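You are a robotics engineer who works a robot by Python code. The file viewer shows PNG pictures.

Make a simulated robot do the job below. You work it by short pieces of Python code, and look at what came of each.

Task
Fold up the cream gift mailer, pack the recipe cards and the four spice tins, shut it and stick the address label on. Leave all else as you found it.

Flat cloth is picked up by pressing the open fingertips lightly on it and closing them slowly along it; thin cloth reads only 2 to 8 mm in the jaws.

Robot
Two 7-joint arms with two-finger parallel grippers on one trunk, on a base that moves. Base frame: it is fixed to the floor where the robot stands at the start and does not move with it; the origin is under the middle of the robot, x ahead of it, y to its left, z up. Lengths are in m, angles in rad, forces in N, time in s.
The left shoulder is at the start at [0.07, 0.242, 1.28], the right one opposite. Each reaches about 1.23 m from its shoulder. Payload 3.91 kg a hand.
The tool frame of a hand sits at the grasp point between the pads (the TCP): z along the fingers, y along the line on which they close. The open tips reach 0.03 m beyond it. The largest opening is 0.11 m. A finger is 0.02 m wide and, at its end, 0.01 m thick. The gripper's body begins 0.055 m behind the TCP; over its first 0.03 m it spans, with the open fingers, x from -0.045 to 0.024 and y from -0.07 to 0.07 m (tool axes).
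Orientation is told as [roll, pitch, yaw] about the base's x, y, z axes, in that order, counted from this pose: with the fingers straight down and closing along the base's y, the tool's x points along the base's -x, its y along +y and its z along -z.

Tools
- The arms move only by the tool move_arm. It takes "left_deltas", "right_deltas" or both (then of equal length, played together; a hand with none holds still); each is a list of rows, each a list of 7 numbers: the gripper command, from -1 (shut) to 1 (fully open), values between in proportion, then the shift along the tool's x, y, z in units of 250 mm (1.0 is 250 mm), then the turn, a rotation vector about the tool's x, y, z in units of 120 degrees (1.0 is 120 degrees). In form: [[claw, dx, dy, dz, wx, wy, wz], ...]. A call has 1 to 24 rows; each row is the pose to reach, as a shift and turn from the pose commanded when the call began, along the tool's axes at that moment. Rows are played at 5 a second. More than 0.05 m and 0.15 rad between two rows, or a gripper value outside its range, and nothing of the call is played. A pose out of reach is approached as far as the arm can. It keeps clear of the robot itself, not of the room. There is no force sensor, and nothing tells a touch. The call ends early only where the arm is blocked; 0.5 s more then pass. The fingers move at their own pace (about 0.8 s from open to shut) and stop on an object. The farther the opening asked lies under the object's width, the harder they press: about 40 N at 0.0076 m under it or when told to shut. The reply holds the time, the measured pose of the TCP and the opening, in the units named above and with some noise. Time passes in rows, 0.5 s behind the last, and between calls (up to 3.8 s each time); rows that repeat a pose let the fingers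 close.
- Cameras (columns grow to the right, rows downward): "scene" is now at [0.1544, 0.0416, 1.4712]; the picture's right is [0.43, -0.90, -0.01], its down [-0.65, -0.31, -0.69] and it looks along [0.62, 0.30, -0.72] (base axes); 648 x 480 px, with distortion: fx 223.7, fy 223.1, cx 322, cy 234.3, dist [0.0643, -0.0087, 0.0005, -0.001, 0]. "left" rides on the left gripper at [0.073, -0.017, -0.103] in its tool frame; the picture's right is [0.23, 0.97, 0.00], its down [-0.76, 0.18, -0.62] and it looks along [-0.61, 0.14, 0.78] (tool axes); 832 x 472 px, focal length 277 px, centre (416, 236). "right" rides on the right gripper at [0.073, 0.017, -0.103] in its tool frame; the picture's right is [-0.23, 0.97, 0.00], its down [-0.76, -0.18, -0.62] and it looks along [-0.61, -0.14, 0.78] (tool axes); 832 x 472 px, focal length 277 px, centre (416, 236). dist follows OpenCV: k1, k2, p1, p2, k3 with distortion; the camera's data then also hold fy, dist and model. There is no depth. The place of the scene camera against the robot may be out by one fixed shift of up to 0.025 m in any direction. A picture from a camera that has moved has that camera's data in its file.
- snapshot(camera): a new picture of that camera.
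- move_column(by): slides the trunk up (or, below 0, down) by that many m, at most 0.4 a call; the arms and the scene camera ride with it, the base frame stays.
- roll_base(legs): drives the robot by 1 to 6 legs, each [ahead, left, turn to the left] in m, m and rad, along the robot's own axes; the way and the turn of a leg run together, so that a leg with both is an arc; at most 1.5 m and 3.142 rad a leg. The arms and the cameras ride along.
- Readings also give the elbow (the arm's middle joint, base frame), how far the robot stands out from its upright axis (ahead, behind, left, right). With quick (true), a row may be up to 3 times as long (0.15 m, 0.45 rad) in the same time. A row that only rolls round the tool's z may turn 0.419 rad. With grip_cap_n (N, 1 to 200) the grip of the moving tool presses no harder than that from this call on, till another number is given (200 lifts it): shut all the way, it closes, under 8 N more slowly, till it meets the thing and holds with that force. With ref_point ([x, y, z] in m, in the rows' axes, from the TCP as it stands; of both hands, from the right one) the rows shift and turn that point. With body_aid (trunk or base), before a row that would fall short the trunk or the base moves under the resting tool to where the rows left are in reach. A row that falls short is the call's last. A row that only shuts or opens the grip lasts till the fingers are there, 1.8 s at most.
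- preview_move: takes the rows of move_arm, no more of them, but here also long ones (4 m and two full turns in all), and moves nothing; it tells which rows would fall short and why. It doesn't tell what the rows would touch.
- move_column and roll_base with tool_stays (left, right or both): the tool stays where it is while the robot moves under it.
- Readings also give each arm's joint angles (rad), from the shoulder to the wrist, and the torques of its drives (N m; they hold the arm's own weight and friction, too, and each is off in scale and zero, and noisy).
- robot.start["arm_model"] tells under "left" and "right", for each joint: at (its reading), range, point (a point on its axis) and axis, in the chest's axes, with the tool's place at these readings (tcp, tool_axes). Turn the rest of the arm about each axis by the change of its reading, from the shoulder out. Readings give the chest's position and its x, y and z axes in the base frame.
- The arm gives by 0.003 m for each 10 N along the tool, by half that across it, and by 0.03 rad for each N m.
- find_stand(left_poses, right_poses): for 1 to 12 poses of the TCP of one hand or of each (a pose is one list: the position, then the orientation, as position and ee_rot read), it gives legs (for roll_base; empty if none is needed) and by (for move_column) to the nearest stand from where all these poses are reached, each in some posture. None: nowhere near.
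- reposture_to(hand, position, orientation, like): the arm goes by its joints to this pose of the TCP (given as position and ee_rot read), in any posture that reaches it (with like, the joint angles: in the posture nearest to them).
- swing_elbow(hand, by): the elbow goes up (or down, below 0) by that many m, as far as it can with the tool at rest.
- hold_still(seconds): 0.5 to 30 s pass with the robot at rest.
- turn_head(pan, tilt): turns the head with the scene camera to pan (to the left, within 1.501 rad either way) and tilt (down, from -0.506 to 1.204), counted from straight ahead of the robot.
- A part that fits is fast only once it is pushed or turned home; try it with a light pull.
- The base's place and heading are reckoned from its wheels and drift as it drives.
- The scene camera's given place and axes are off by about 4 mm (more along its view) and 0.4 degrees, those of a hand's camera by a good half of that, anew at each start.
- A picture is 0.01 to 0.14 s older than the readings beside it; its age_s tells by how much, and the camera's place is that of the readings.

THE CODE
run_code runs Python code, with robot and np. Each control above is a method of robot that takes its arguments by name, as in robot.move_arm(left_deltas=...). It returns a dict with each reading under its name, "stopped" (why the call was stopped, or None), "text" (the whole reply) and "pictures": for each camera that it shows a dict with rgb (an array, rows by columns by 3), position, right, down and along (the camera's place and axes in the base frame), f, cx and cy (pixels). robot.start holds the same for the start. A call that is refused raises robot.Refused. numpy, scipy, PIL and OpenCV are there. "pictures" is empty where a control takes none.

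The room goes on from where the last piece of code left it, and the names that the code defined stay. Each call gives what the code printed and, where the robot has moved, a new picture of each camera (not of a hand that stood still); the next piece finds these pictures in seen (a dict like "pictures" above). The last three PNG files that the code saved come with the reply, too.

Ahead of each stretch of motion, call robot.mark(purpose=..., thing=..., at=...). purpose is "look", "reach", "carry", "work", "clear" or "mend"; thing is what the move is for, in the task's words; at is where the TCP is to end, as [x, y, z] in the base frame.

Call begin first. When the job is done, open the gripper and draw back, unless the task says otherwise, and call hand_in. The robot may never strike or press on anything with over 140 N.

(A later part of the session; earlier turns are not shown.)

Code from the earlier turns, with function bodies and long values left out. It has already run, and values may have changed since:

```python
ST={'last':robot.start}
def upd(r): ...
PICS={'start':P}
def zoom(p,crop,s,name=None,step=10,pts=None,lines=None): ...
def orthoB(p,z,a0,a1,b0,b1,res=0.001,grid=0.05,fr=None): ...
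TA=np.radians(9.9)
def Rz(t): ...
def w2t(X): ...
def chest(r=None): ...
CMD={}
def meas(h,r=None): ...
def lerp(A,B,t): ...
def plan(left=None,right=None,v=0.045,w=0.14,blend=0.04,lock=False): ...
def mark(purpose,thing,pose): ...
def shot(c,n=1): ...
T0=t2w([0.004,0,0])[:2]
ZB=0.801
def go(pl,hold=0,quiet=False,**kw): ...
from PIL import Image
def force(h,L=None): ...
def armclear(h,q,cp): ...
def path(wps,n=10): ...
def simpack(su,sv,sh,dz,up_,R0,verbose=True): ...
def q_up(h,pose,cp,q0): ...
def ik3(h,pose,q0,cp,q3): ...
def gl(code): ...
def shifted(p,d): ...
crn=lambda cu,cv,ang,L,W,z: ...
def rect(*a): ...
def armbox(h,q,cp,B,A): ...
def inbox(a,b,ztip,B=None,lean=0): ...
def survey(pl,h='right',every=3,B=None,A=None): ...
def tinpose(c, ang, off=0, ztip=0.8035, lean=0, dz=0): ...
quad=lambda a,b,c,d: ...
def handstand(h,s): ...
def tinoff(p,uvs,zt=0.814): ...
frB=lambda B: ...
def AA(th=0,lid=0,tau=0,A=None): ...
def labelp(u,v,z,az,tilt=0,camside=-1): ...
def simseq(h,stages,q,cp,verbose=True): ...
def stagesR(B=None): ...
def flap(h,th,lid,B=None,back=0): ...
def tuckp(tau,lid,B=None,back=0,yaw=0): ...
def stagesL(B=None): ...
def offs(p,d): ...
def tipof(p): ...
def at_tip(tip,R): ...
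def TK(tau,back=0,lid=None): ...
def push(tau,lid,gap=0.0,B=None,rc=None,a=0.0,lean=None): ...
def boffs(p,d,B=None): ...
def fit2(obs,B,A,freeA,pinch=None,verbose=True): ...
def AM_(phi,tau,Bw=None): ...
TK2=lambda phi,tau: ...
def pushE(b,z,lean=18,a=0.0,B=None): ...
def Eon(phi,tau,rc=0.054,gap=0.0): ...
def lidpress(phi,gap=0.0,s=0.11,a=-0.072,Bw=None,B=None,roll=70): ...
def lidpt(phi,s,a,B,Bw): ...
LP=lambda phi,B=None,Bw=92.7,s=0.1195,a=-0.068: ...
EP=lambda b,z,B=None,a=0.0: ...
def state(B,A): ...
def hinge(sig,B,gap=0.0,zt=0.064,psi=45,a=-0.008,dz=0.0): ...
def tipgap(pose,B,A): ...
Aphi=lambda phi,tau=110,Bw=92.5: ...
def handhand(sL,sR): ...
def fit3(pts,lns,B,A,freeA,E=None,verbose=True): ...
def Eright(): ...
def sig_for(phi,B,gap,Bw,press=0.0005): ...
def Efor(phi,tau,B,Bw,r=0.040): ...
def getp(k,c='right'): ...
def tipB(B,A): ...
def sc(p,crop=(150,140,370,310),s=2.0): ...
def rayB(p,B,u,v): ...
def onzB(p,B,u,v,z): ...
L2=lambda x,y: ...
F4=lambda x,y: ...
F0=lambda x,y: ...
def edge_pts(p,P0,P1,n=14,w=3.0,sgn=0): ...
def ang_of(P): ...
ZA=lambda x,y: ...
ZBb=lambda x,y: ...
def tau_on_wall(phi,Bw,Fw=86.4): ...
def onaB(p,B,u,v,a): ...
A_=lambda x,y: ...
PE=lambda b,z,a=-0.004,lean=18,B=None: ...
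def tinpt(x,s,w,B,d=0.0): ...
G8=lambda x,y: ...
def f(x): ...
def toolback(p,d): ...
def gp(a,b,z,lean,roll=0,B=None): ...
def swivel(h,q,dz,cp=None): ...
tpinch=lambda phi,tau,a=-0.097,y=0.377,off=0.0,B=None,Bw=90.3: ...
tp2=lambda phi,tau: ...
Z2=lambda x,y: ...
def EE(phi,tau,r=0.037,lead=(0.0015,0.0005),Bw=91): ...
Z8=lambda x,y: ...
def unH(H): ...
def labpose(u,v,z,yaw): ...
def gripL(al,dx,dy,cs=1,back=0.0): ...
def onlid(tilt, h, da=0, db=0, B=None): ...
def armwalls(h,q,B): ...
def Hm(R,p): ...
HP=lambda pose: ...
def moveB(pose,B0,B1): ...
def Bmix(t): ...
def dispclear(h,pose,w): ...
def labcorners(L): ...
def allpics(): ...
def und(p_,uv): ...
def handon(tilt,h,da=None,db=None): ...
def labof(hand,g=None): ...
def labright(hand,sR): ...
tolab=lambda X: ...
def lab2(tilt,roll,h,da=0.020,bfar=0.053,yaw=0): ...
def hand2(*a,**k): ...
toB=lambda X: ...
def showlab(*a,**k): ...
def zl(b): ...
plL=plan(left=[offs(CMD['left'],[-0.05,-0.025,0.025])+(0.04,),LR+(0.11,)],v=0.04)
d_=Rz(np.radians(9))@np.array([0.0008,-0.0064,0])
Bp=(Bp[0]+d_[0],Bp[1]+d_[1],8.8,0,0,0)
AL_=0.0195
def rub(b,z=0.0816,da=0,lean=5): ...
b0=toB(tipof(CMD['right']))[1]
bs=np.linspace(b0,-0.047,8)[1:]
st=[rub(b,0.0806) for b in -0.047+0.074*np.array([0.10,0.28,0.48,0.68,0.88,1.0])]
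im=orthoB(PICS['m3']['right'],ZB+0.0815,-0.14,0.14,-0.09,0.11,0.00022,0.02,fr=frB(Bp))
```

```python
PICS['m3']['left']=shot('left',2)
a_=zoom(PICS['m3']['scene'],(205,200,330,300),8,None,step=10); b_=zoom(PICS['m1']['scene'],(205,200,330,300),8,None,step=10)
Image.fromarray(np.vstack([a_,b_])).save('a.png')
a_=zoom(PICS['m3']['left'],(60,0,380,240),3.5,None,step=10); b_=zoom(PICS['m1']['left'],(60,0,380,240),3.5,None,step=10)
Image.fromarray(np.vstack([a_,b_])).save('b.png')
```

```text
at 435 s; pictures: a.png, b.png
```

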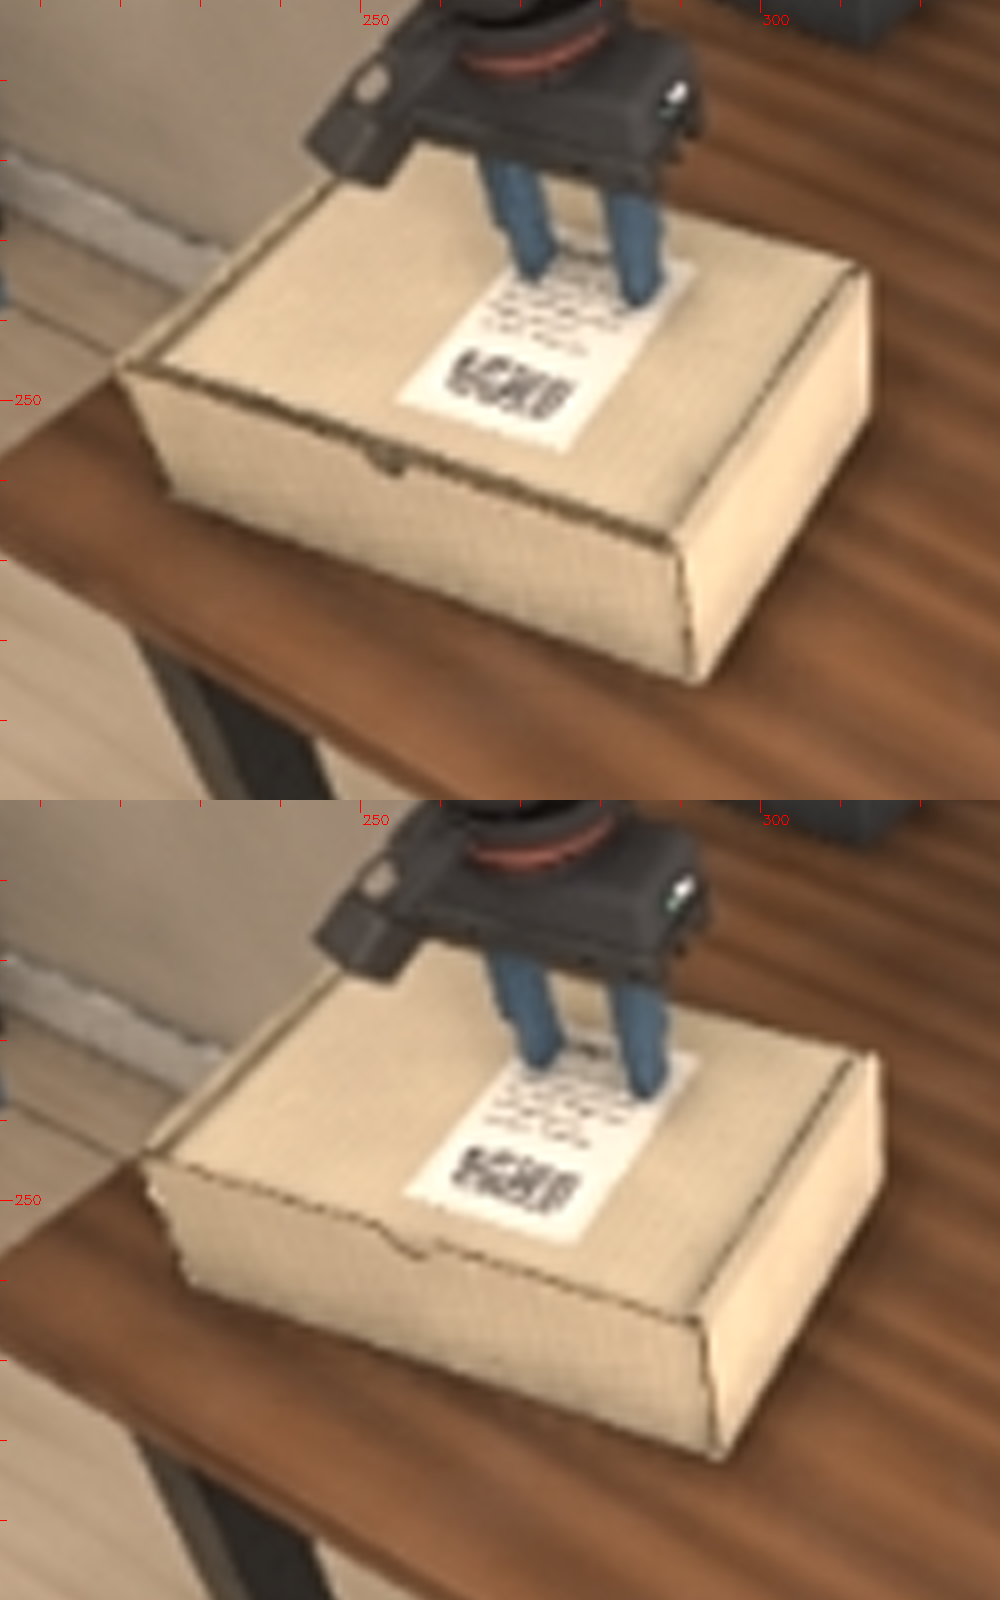

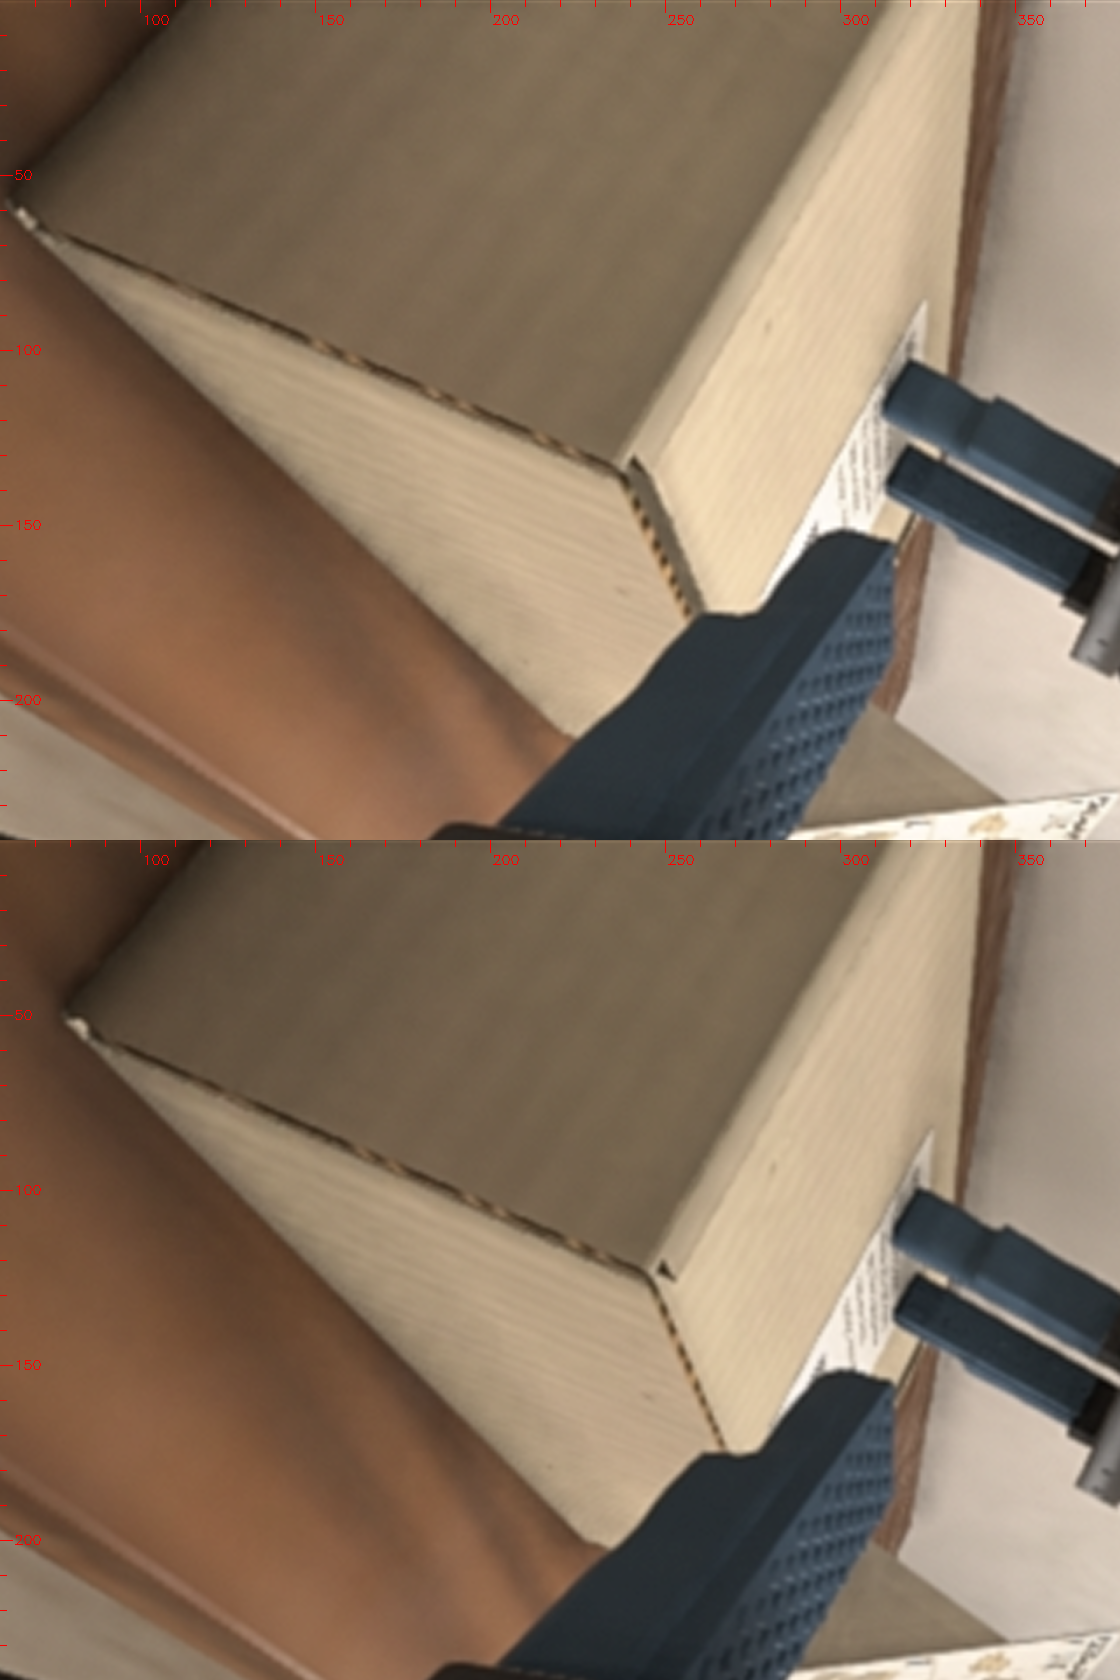

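```python
st=[rub(b,0.0806) for b in(0.021,0.0155,0.0125)]
mark('mend','cream gift mailer',st[-1])
go({'right':[(*x,0.04) for x in st]})
print(force('right'),np.round(toB(tipof(meas('right'))),4))
PICS['m4']={'right':shot('right',2),'scene':shot('scene',3),'left':shot('left',2)}
im=orthoB(PICS['m4']['right'],ZB+0.0815,-0.14,0.14,-0.10,0.10,0.00022,0.02,fr=frB(Bp)); Image.fromarray(im).save('b.png')
zoom(PICS['m4']['left'],(60,0,380,240),3.5,'a.png',step=10)
```

```text
left tcp(table) [0.0446 0.0181 0.9875] err mm [ 2.4 -1.1 -2.5] deg [-0.2  0.4  0. ] grip 0.11 q [ 1.04  1.47 -1.43  2.02  0.32  0.53 -0.42] tau [23.09, 23.28, 24.68, 6.98, 1.03, 0.79, -0.32] elbow [-0.04 -0.63  1.17]
right tcp(table) [0.2273 0.1738 0.9127] err mm [0.1 0.1 1.2] deg [0.2 0.  0. ] grip 0.0399 q [ 1.79  0.16 -2.02  1.7  -1.49  1.16 -1.28] tau [43.11, -0.43, 15.04, 0.85, 0.95, -0.18, -0.3] elbow [0.67 0.3  1.31]
clock 436.0 chest z 1.2089
[-2.3  5.2  7.1] [0.0196 0.0127 0.0818]
at 436 s; pictures: scene, right, b.png, a.png
```

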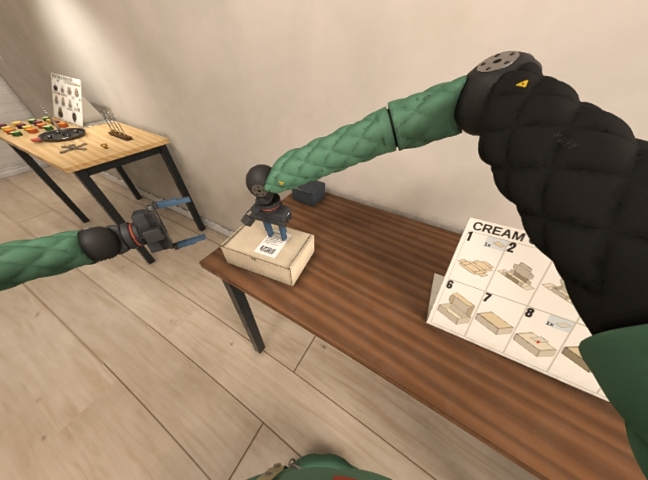

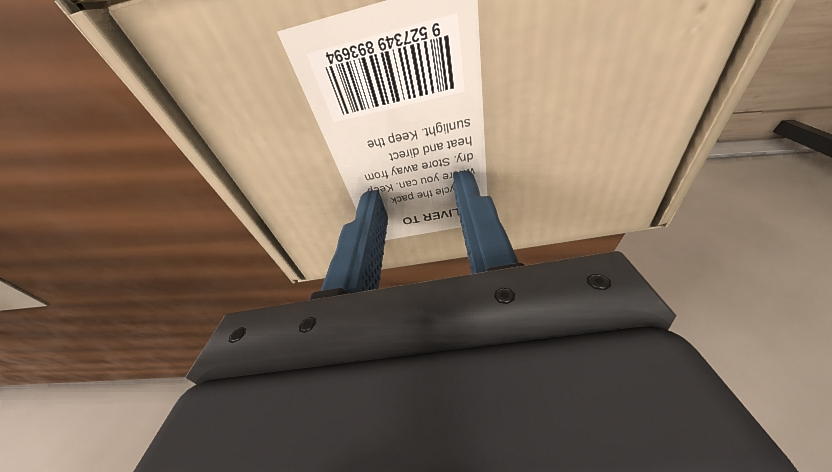

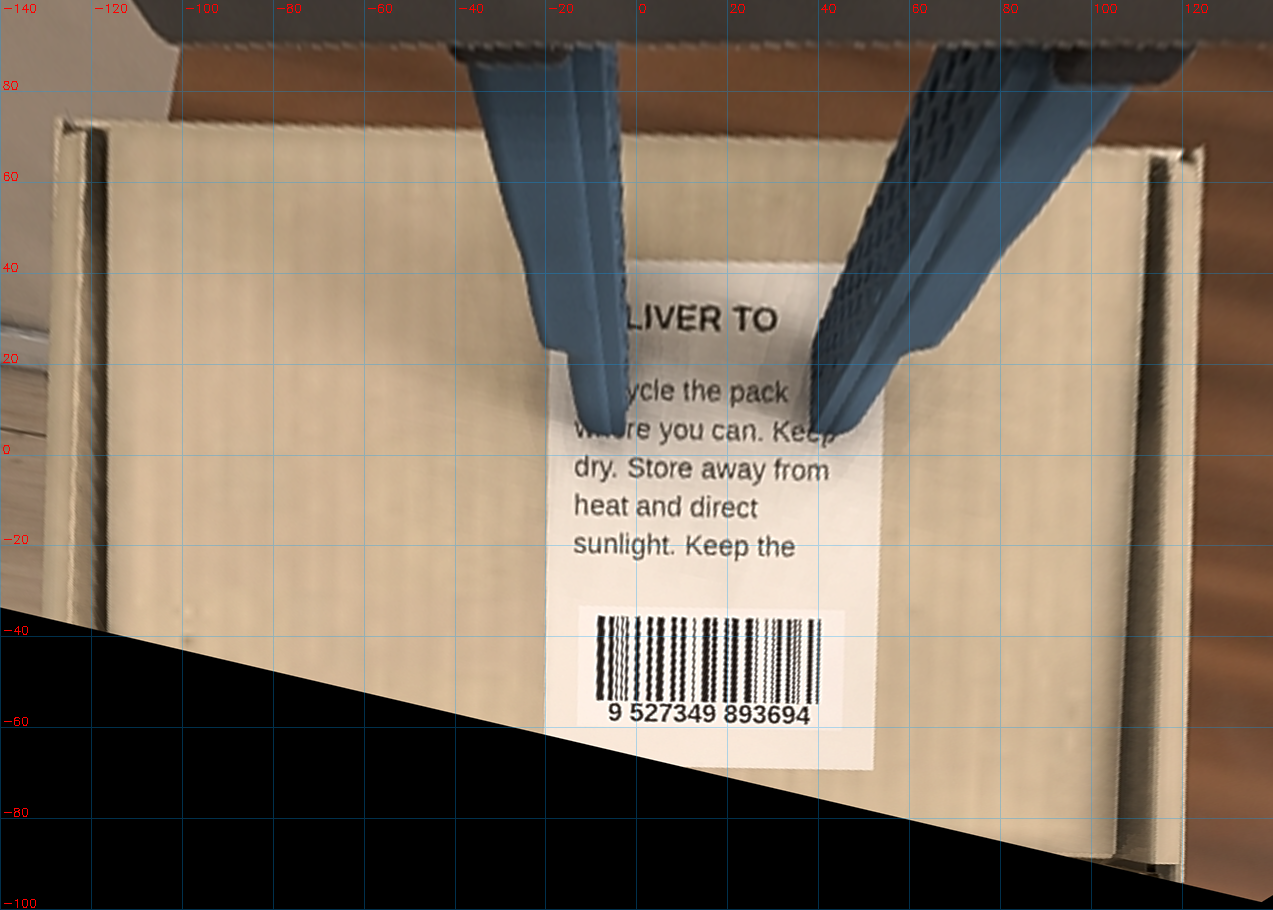

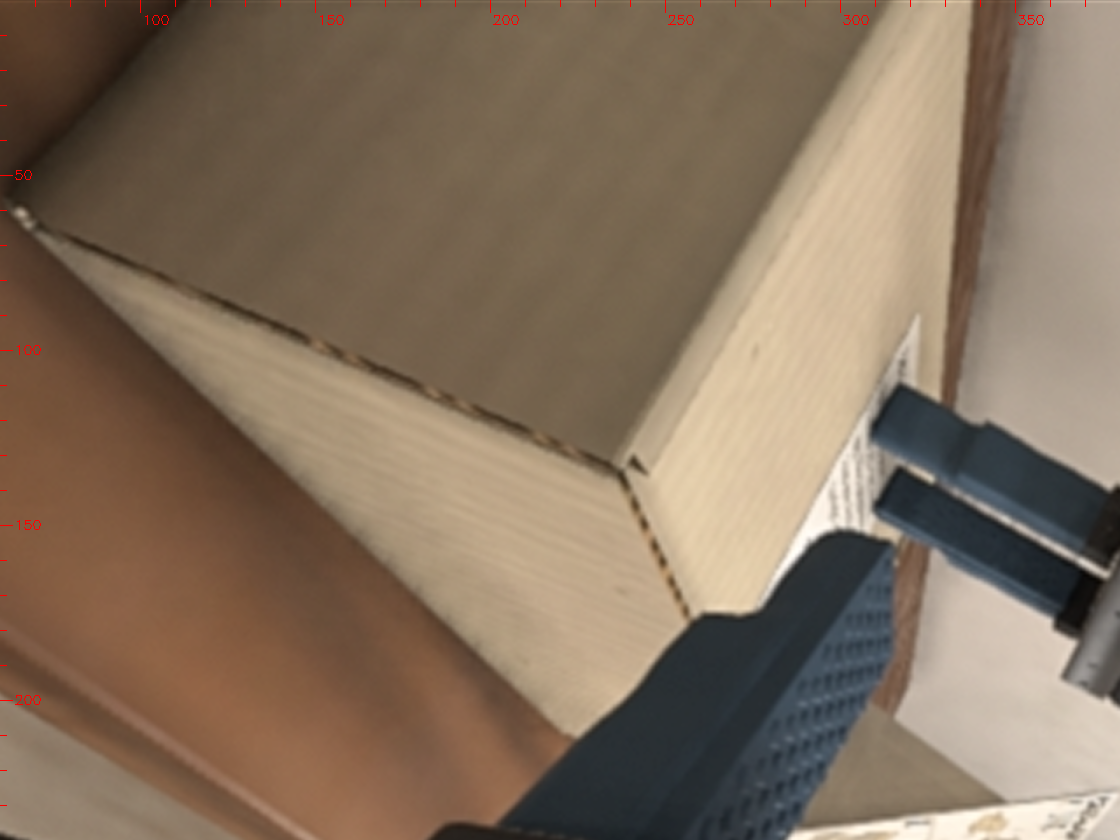

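```python
d_=Rz(np.radians(Bp[2]))@np.array([-0.0038,-0.0119,0]); Bp=(Bp[0]+d_[0],Bp[1]+d_[1],7.3,0,0,0); print(Bp)
AL_=0.0195
def band(b,zp,w0):
    c=CMD['right']; t=toB(tipof(c)); 
    up=boffs(c,[0,0,0.0885-t[2]],Bp); ov=gp(AL_,b,0.0885,0)
    return [(*lerp(up,ov,0.1),w0),(*lerp(up,ov,0.8),0.004),(*gp(AL_,b,0.0855,0),0.004),(*gp(AL_,b,zp,0),0.004),(*gp(AL_,b,zp-0.0003,0),0.053),(*gp(AL_,b,zp-0.0005,0),0.053)]
mark('work','address label',gp(AL_,0.039,0.0805,0))
go({'right':band(0.039,0.0797,0.04)},quiet=True)
print(force('right'),np.round(toB(tipof(meas('right'))),4),ST['last']['right_grip_width'])
PICS['m5']={'right':shot('right',2)}
im=orthoB(PICS['m5']['right'],ZB+0.0815,-0.14,0.14,-0.09,0.10,0.00022,0.02,fr=frB(Bp)); Image.fromarray(im).save('b.png')
```

```text
(np.float64(0.20755372128223376), np.float64(0.14861105184926238), 7.3, 0, 0, 0)
[-2.3 -1.4  7.3] [0.0193 0.0378 0.082 ] 0.0536
at 438 s; pictures: scene, right, b.png
```

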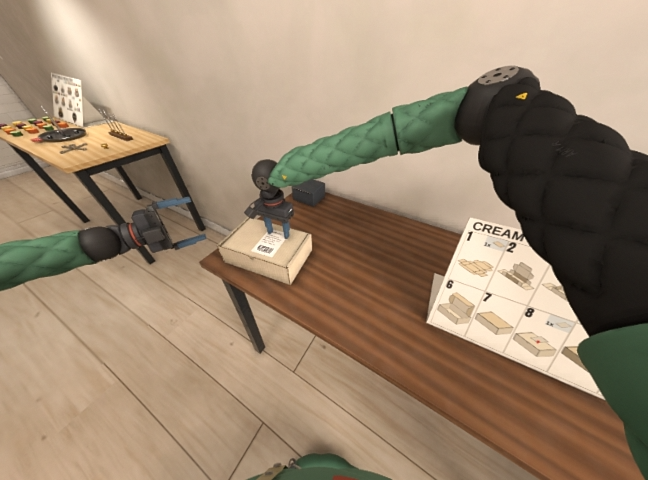

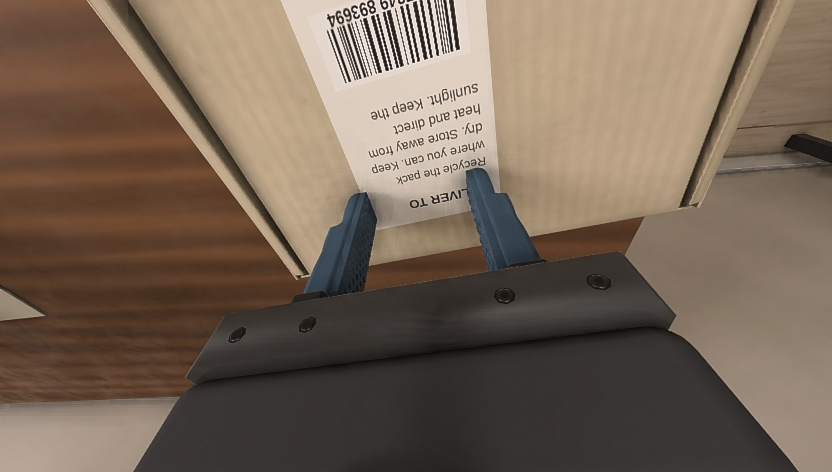

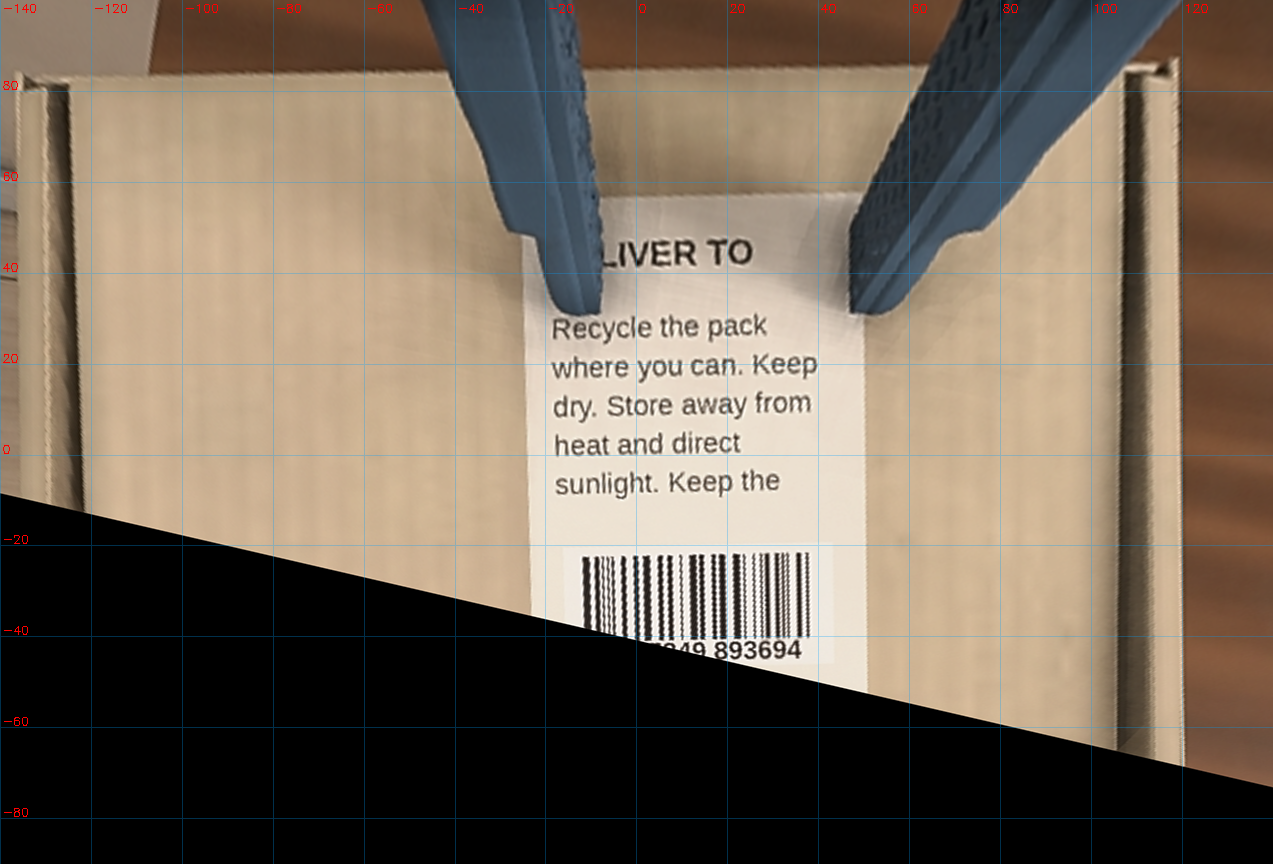

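```python
d_=Rz(np.radians(Bp[2]))@np.array([-0.0064,0.0027,0]); Bp=(Bp[0]+d_[0],Bp[1]+d_[1],8.0,0,0,0); print(Bp)
def band2(c,b,zp,w0,a,w1=0.048):
    t=toB(tipof(c)); up=boffs(c,[0,0,0.0880-t[2]],Bp); ov=gp(a,b,0.0880,0)
    return [(*lerp(up,ov,0.1),w0),(*lerp(up,ov,0.8),0.004),(*gp(a,b,0.085,0),0.004),(*gp(a,b,zp,0),0.004),(*gp(a,b,zp-0.0003,0),w1),(*gp(a,b,zp-0.0005,0),w1)]
r1=band2(CMD['right'],0.007,0.0793,0.053,0.018); r2=band2(r1[-1][:2],-0.019,0.0788,0.048,0.015)
mark('work','address label',gp(0.015,-0.019,0.080,0))
go({'right':r1+r2},quiet=True)
print(force('right'),np.round(toB(tipof(meas('right'))),4),ST['last']['right_grip_width'])
PICS['m6']={'right':shot('right',2)}
im=orthoB(PICS['m6']['right'],ZB+0.0810,-0.15,0.14,-0.11,0.09,0.00022,0.02,fr=frB(Bp)); Image.fromarray(im).save('b.png')
```

```text
(np.float64(0.20086252240643393), np.float64(0.15047595334920683), 8.0, 0, 0, 0)
[-0.9 -2.   9.3] [ 0.0139 -0.0197  0.0808] 0.0478
at 441 s; pictures: scene, right, b.png
```

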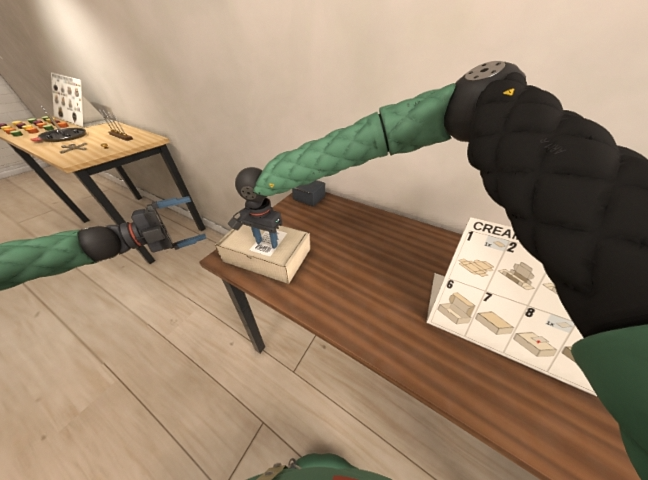

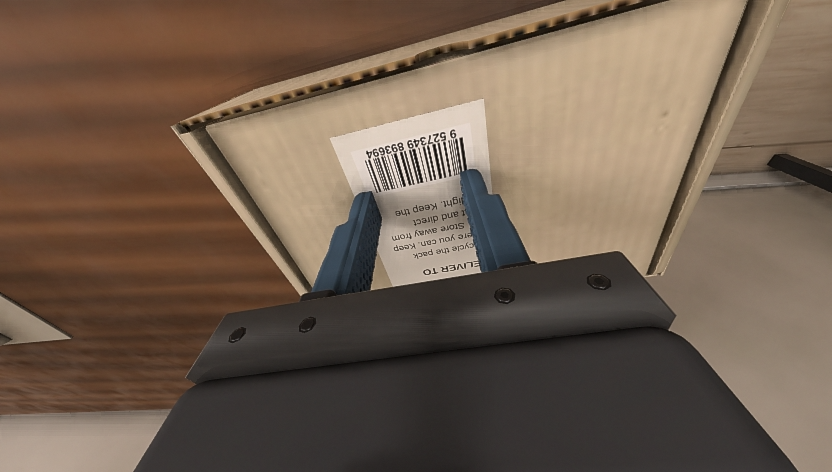

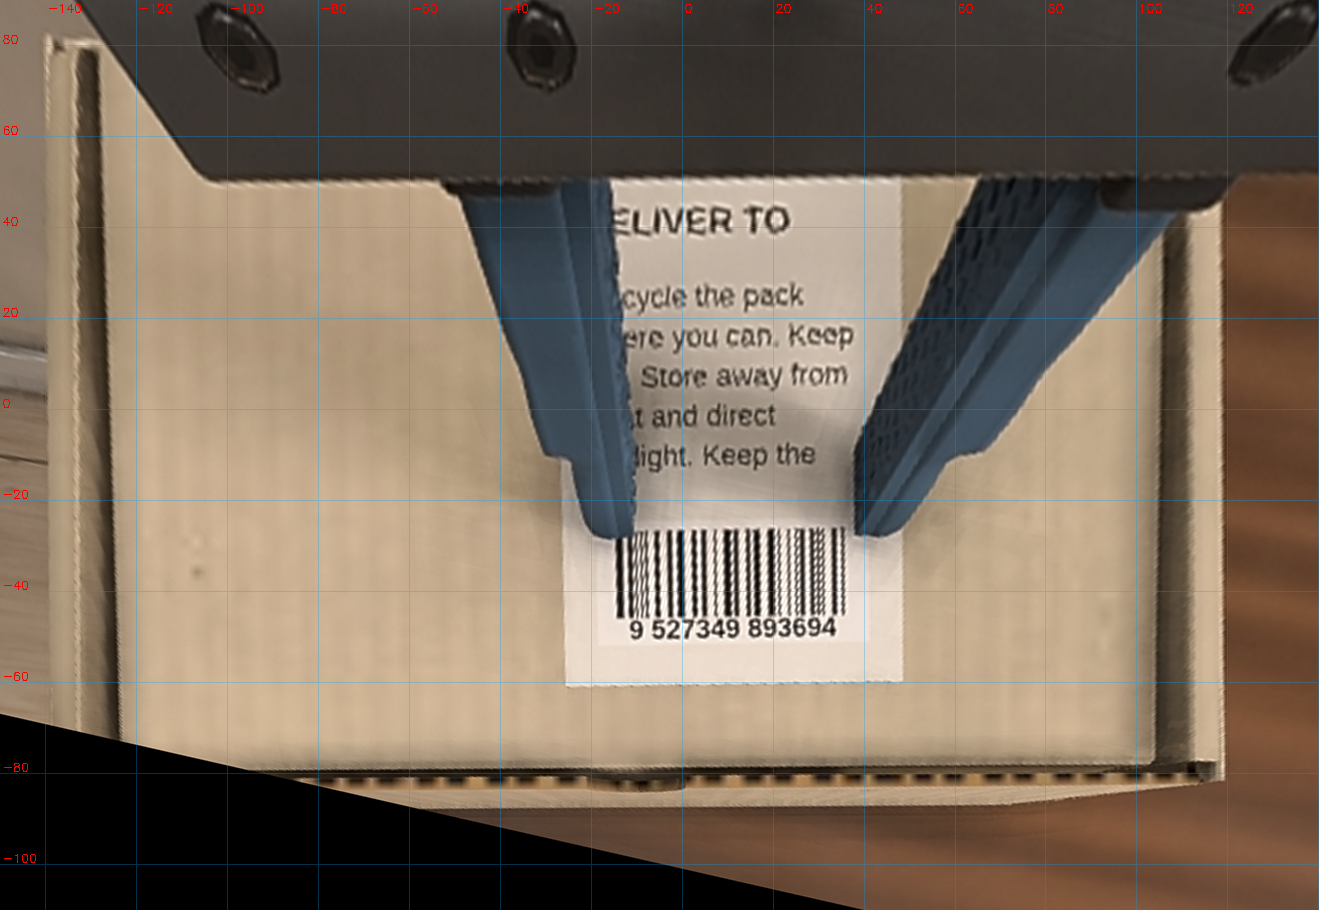

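```python
d_=Rz(np.radians(Bp[2]))@np.array([-0.0085,-0.0015,0]); Bp=(Bp[0]+d_[0],Bp[1]+d_[1],8.3,0,0,0); print(Bp)
r3=band2(CMD['right'],-0.0455,0.0782,0.048,0.0175,w1=0.050)
mark('work','address label',gp(0.0175,-0.0455,0.080,0))
go({'right':r3},quiet=True)
print(force('right'),np.round(toB(tipof(meas('right'))),4),ST['last']['right_grip_width'])
PICS['m7']={'right':shot('right',2)}
im=orthoB(PICS['m7']['right'],ZB+0.0805,-0.15,0.14,-0.12,0.06,0.00022,0.02,fr=frB(Bp)); Image.fromarray(im).save('b.png')
```

```text
(np.float64(0.19265400347357067), np.float64(0.14780757988793392), 8.3, 0, 0, 0)
[2.7 1.2 6.9] [ 0.0167 -0.045   0.0798] 0.0497
at 443 s; pictures: scene, right, b.png
```

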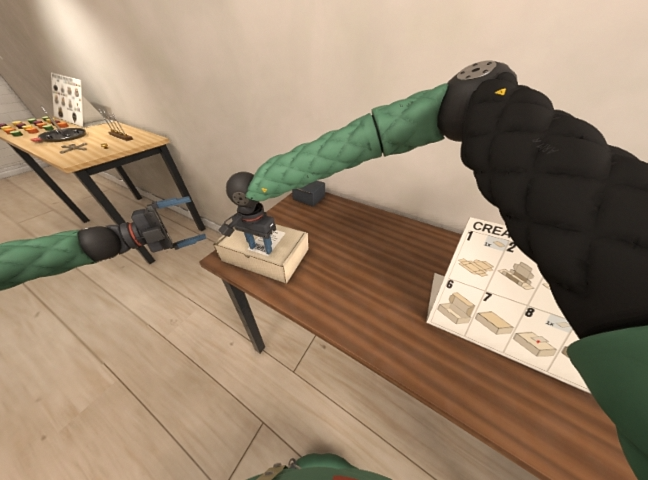

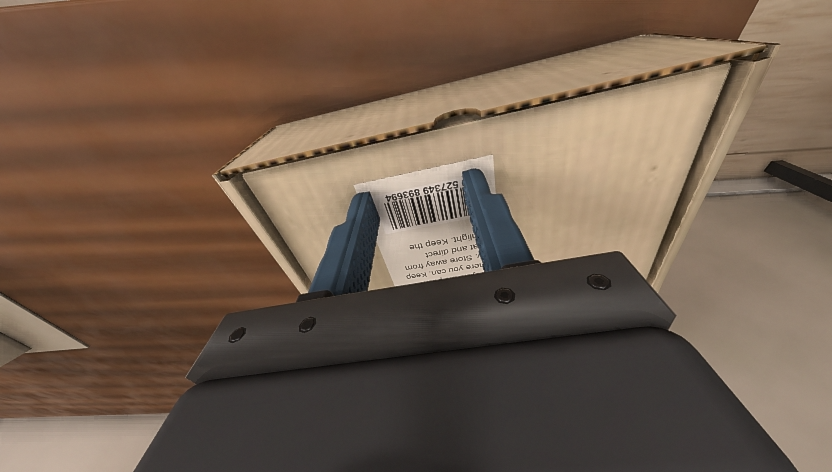

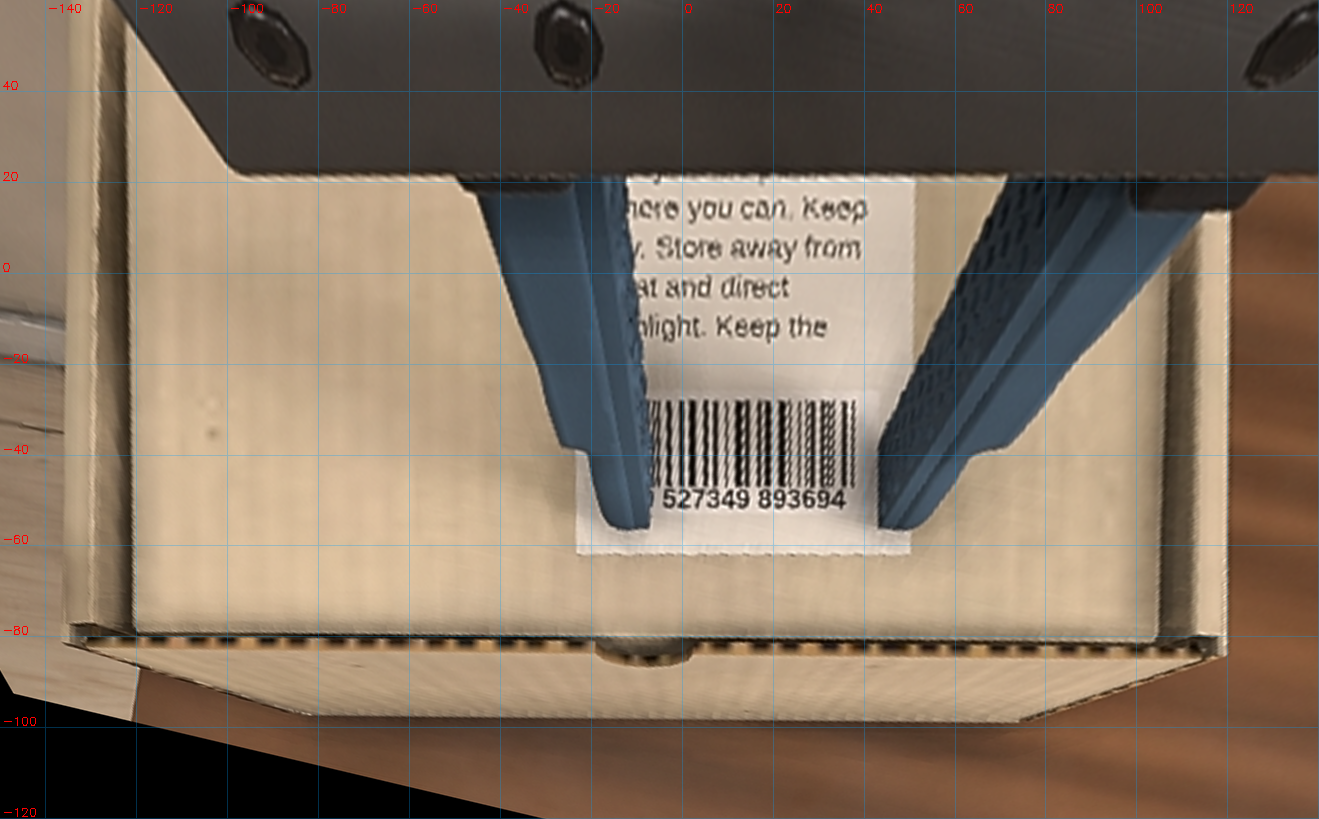

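```python
d_=Rz(np.radians(Bp[2]))@np.array([-0.0065,-0.001,0]); Bp=(Bp[0]+d_[0],Bp[1]+d_[1],7.9,0,0,0); print(Bp)
c=CMD['right']
R1=boffs(c,[0,0,0.035],Bp); R2=gp(0.07,-0.035,0.245,0)
L2=offs(CMD['left'],[-0.075,-0.02,0.06])
pl=plan(left=[L2+(0.11,)],right=[R1+(0.05,),R2+(0.11,)],v=0.045,blend=0.02)
for a_,b_ in zip(pl['left'],pl['right']): print(np.round(w2t(a_[0]),3),np.round(toB(tipof(b_[:2])),3),round(b_[2],3),handhand(a_,b_))
for h in('left','right'): simseq(h,[(h,[r_[:2] for r_ in pl[h]])],np.array(ST['last'][h+'_joint angles']),chest())
mark('clear','cream gift mailer',R2)
go(pl)
PICS['m8']={'right':shot('right',3),'scene':shot('scene',4),'left':shot('left',3)}
im=orthoB(PICS['m8']['right'],ZB+0.0812,-0.16,0.16,-0.12,0.11,0.00025,0.02,fr=frB(Bp)); Image.fromarray(im).save('a.png')
zoom(PICS['m8']['scene'],(195,170,335,300),8,'b.png',step=10)
```

```text
(np.float64(0.18636644204562333), np.float64(0.14587973879235863), 7.9, 0, 0, 0)
[0.031 0.016 0.999] [ 0.025 -0.044  0.104] 0.051 0.112
[0.012 0.011 1.014] [ 0.036 -0.042  0.146] 0.065 0.149
[-0.007  0.006  1.029] [ 0.05  -0.039  0.187] 0.084 0.177
[-0.025  0.001  1.044] [ 0.064 -0.036  0.229] 0.103 0.207
[-0.033 -0.001  1.05 ] [ 0.07  -0.035  0.245] 0.11 0.219
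left     [ 1.14  1.5  -1.41  1.9   0.17  0.66 -0.16] err 0.000 margin J4 0.51 min|q6| 0.54 [-0.03 -0.64  1.18]
right    [ 1.93  0.24 -1.86  1.81 -1.27  1.3  -1.28] err 0.000 margin J2 0.52 min|q6| 1.17 [0.72 0.29 1.39]
left tcp(table) [-0.0347 -0.0001  1.0494] err mm [-1.9  0.6 -0.6] deg [-0.2  0.4  0. ] grip 0.11 q [ 1.13  1.52 -1.4   1.92  0.17  0.65 -0.16] tau [21.82, 21.37, 27.29, 5.31, 1.07, 0.41, -0.21] elbow [-0.02 -0.65  1.19]
right tcp(table) [0.2606 0.119  1.0737] err mm [ 0.1 -1.9 -2.3] deg [0.1 0.3 0.4] grip 0.1099 q [ 1.95  0.24 -1.86  1.84 -1.27  1.28 -1.26] tau [46.95, 1.91, 18.04, -5.25, 0.03, -0.1, -0.43] elbow [0.72 0.29 1.4 ]
clock 444.0 chest z 1.2058
at 444 s; pictures: scene, right, left, a.png, b.png
```

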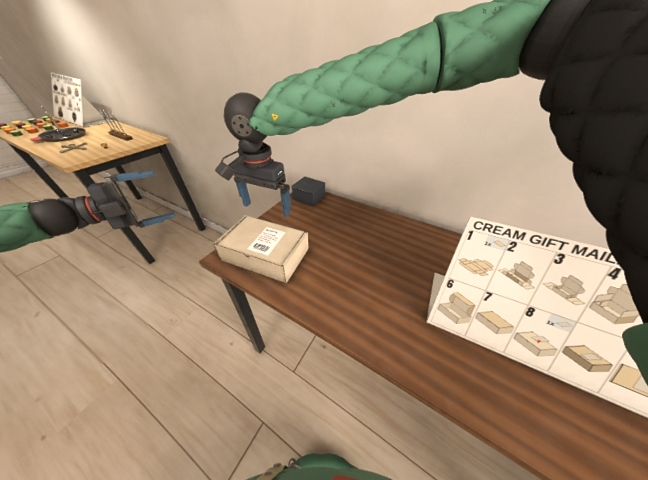

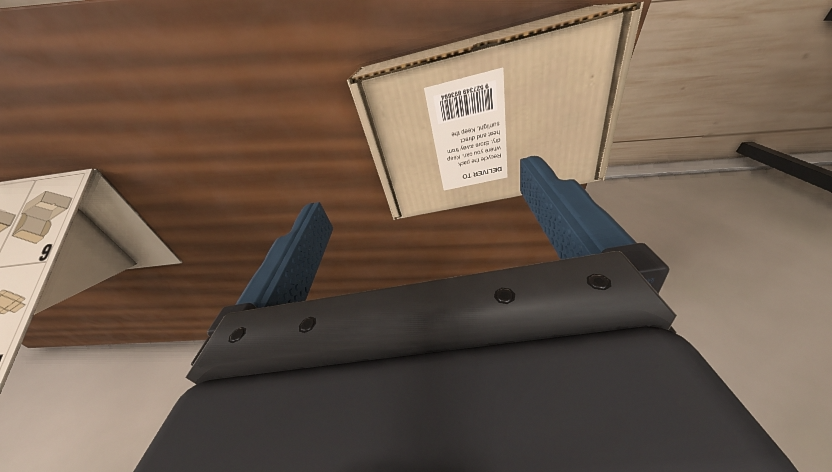

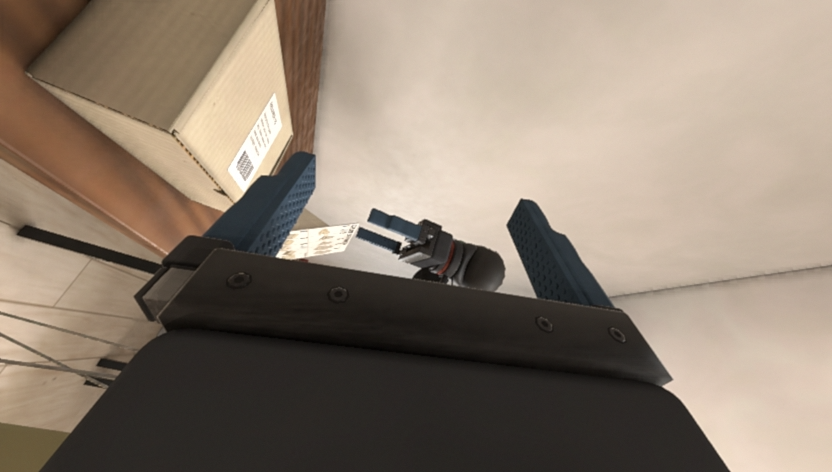

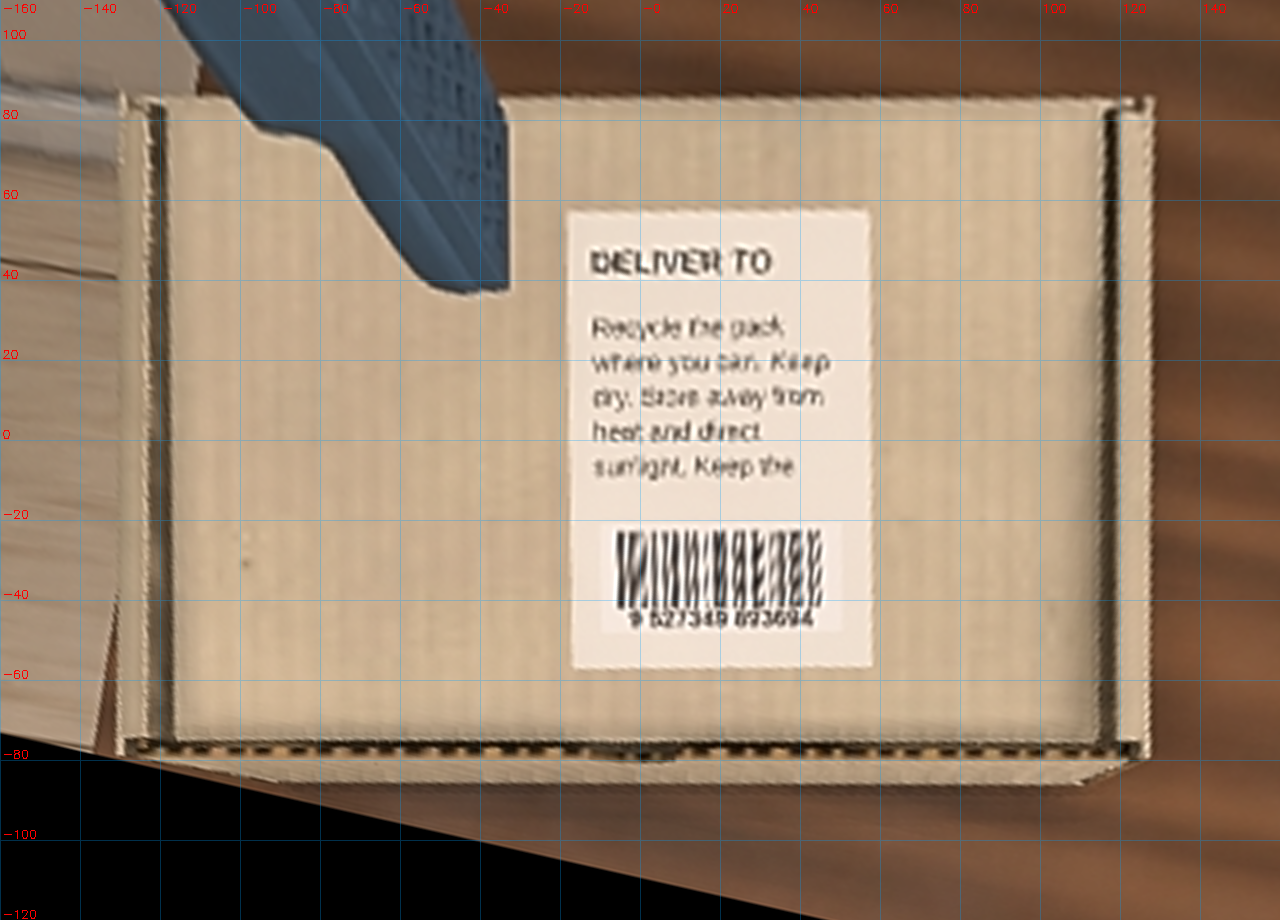

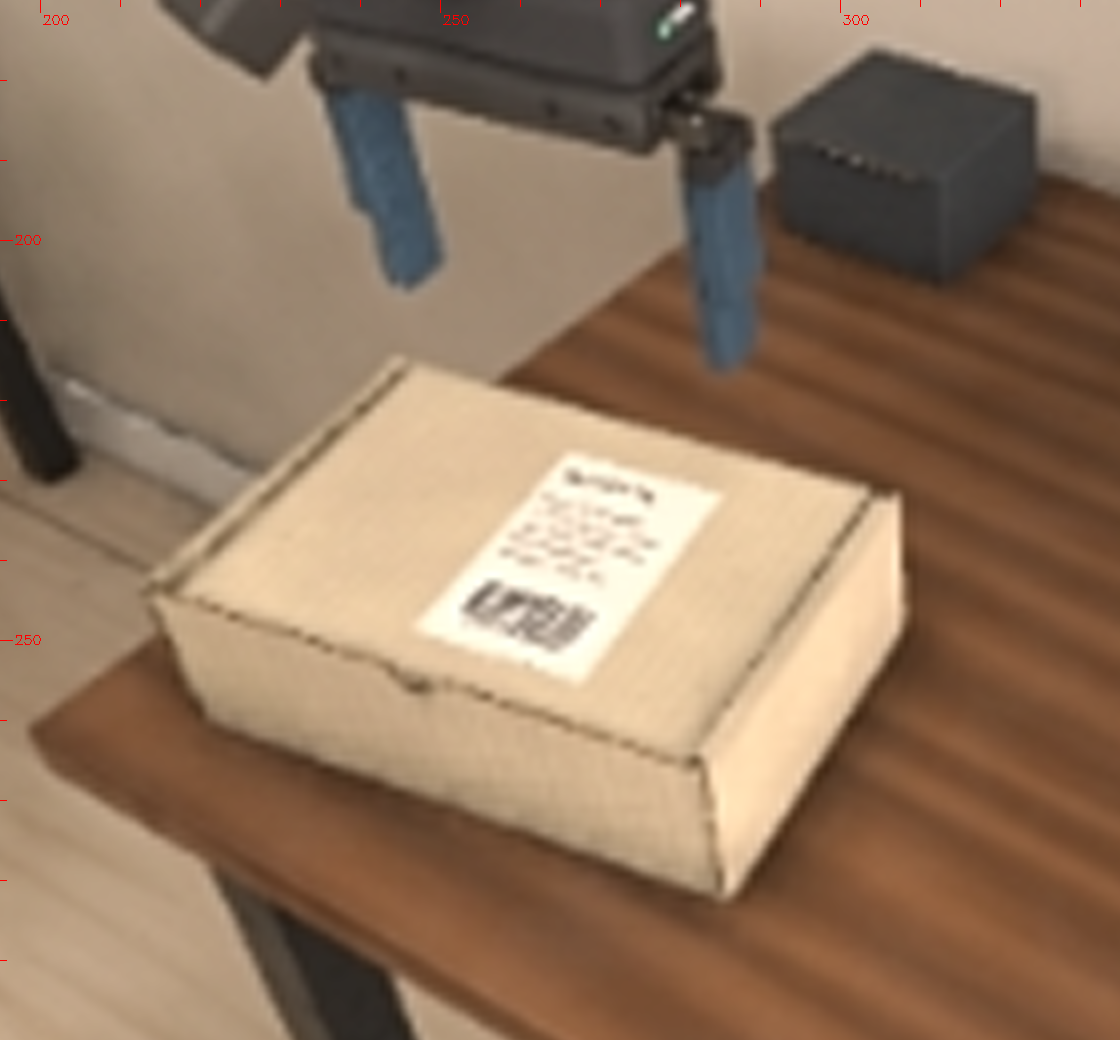

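```python
upd(robot.hold_still(seconds=2.0))
PICS['m9']={'right':shot('right',3),'scene':shot('scene',4),'left':shot('left',3)}
for c in('right','left','scene'):
    d=np.abs(PICS['m9'][c]['rgb'].astype(int)-PICS['m8'][c]['rgb'].astype(int)).max(2); print(c,'changed px',int((d>40).sum()))
zoom(PICS['m9']['left'],(10,0,350,240),3.6,'a.png',step=0)
zoom(PICS['m9']['right'],(330,0,660,235),3.6,'b.png',step=0)
ims=[orthoB(PICS[k]['scene'],0.871,0.0,0.25,0.40,0.66,0.0005,0.05,fr=(T0[0],T0[1],TA)) for k in('f0','j1','m9')]
Image.fromarray(np.hstack(ims)).save('c.png')
```

```text
right changed px 1315
left changed px 275
scene changed px 375
at 446 s; pictures: scene, a.png, b.png, c.png
```

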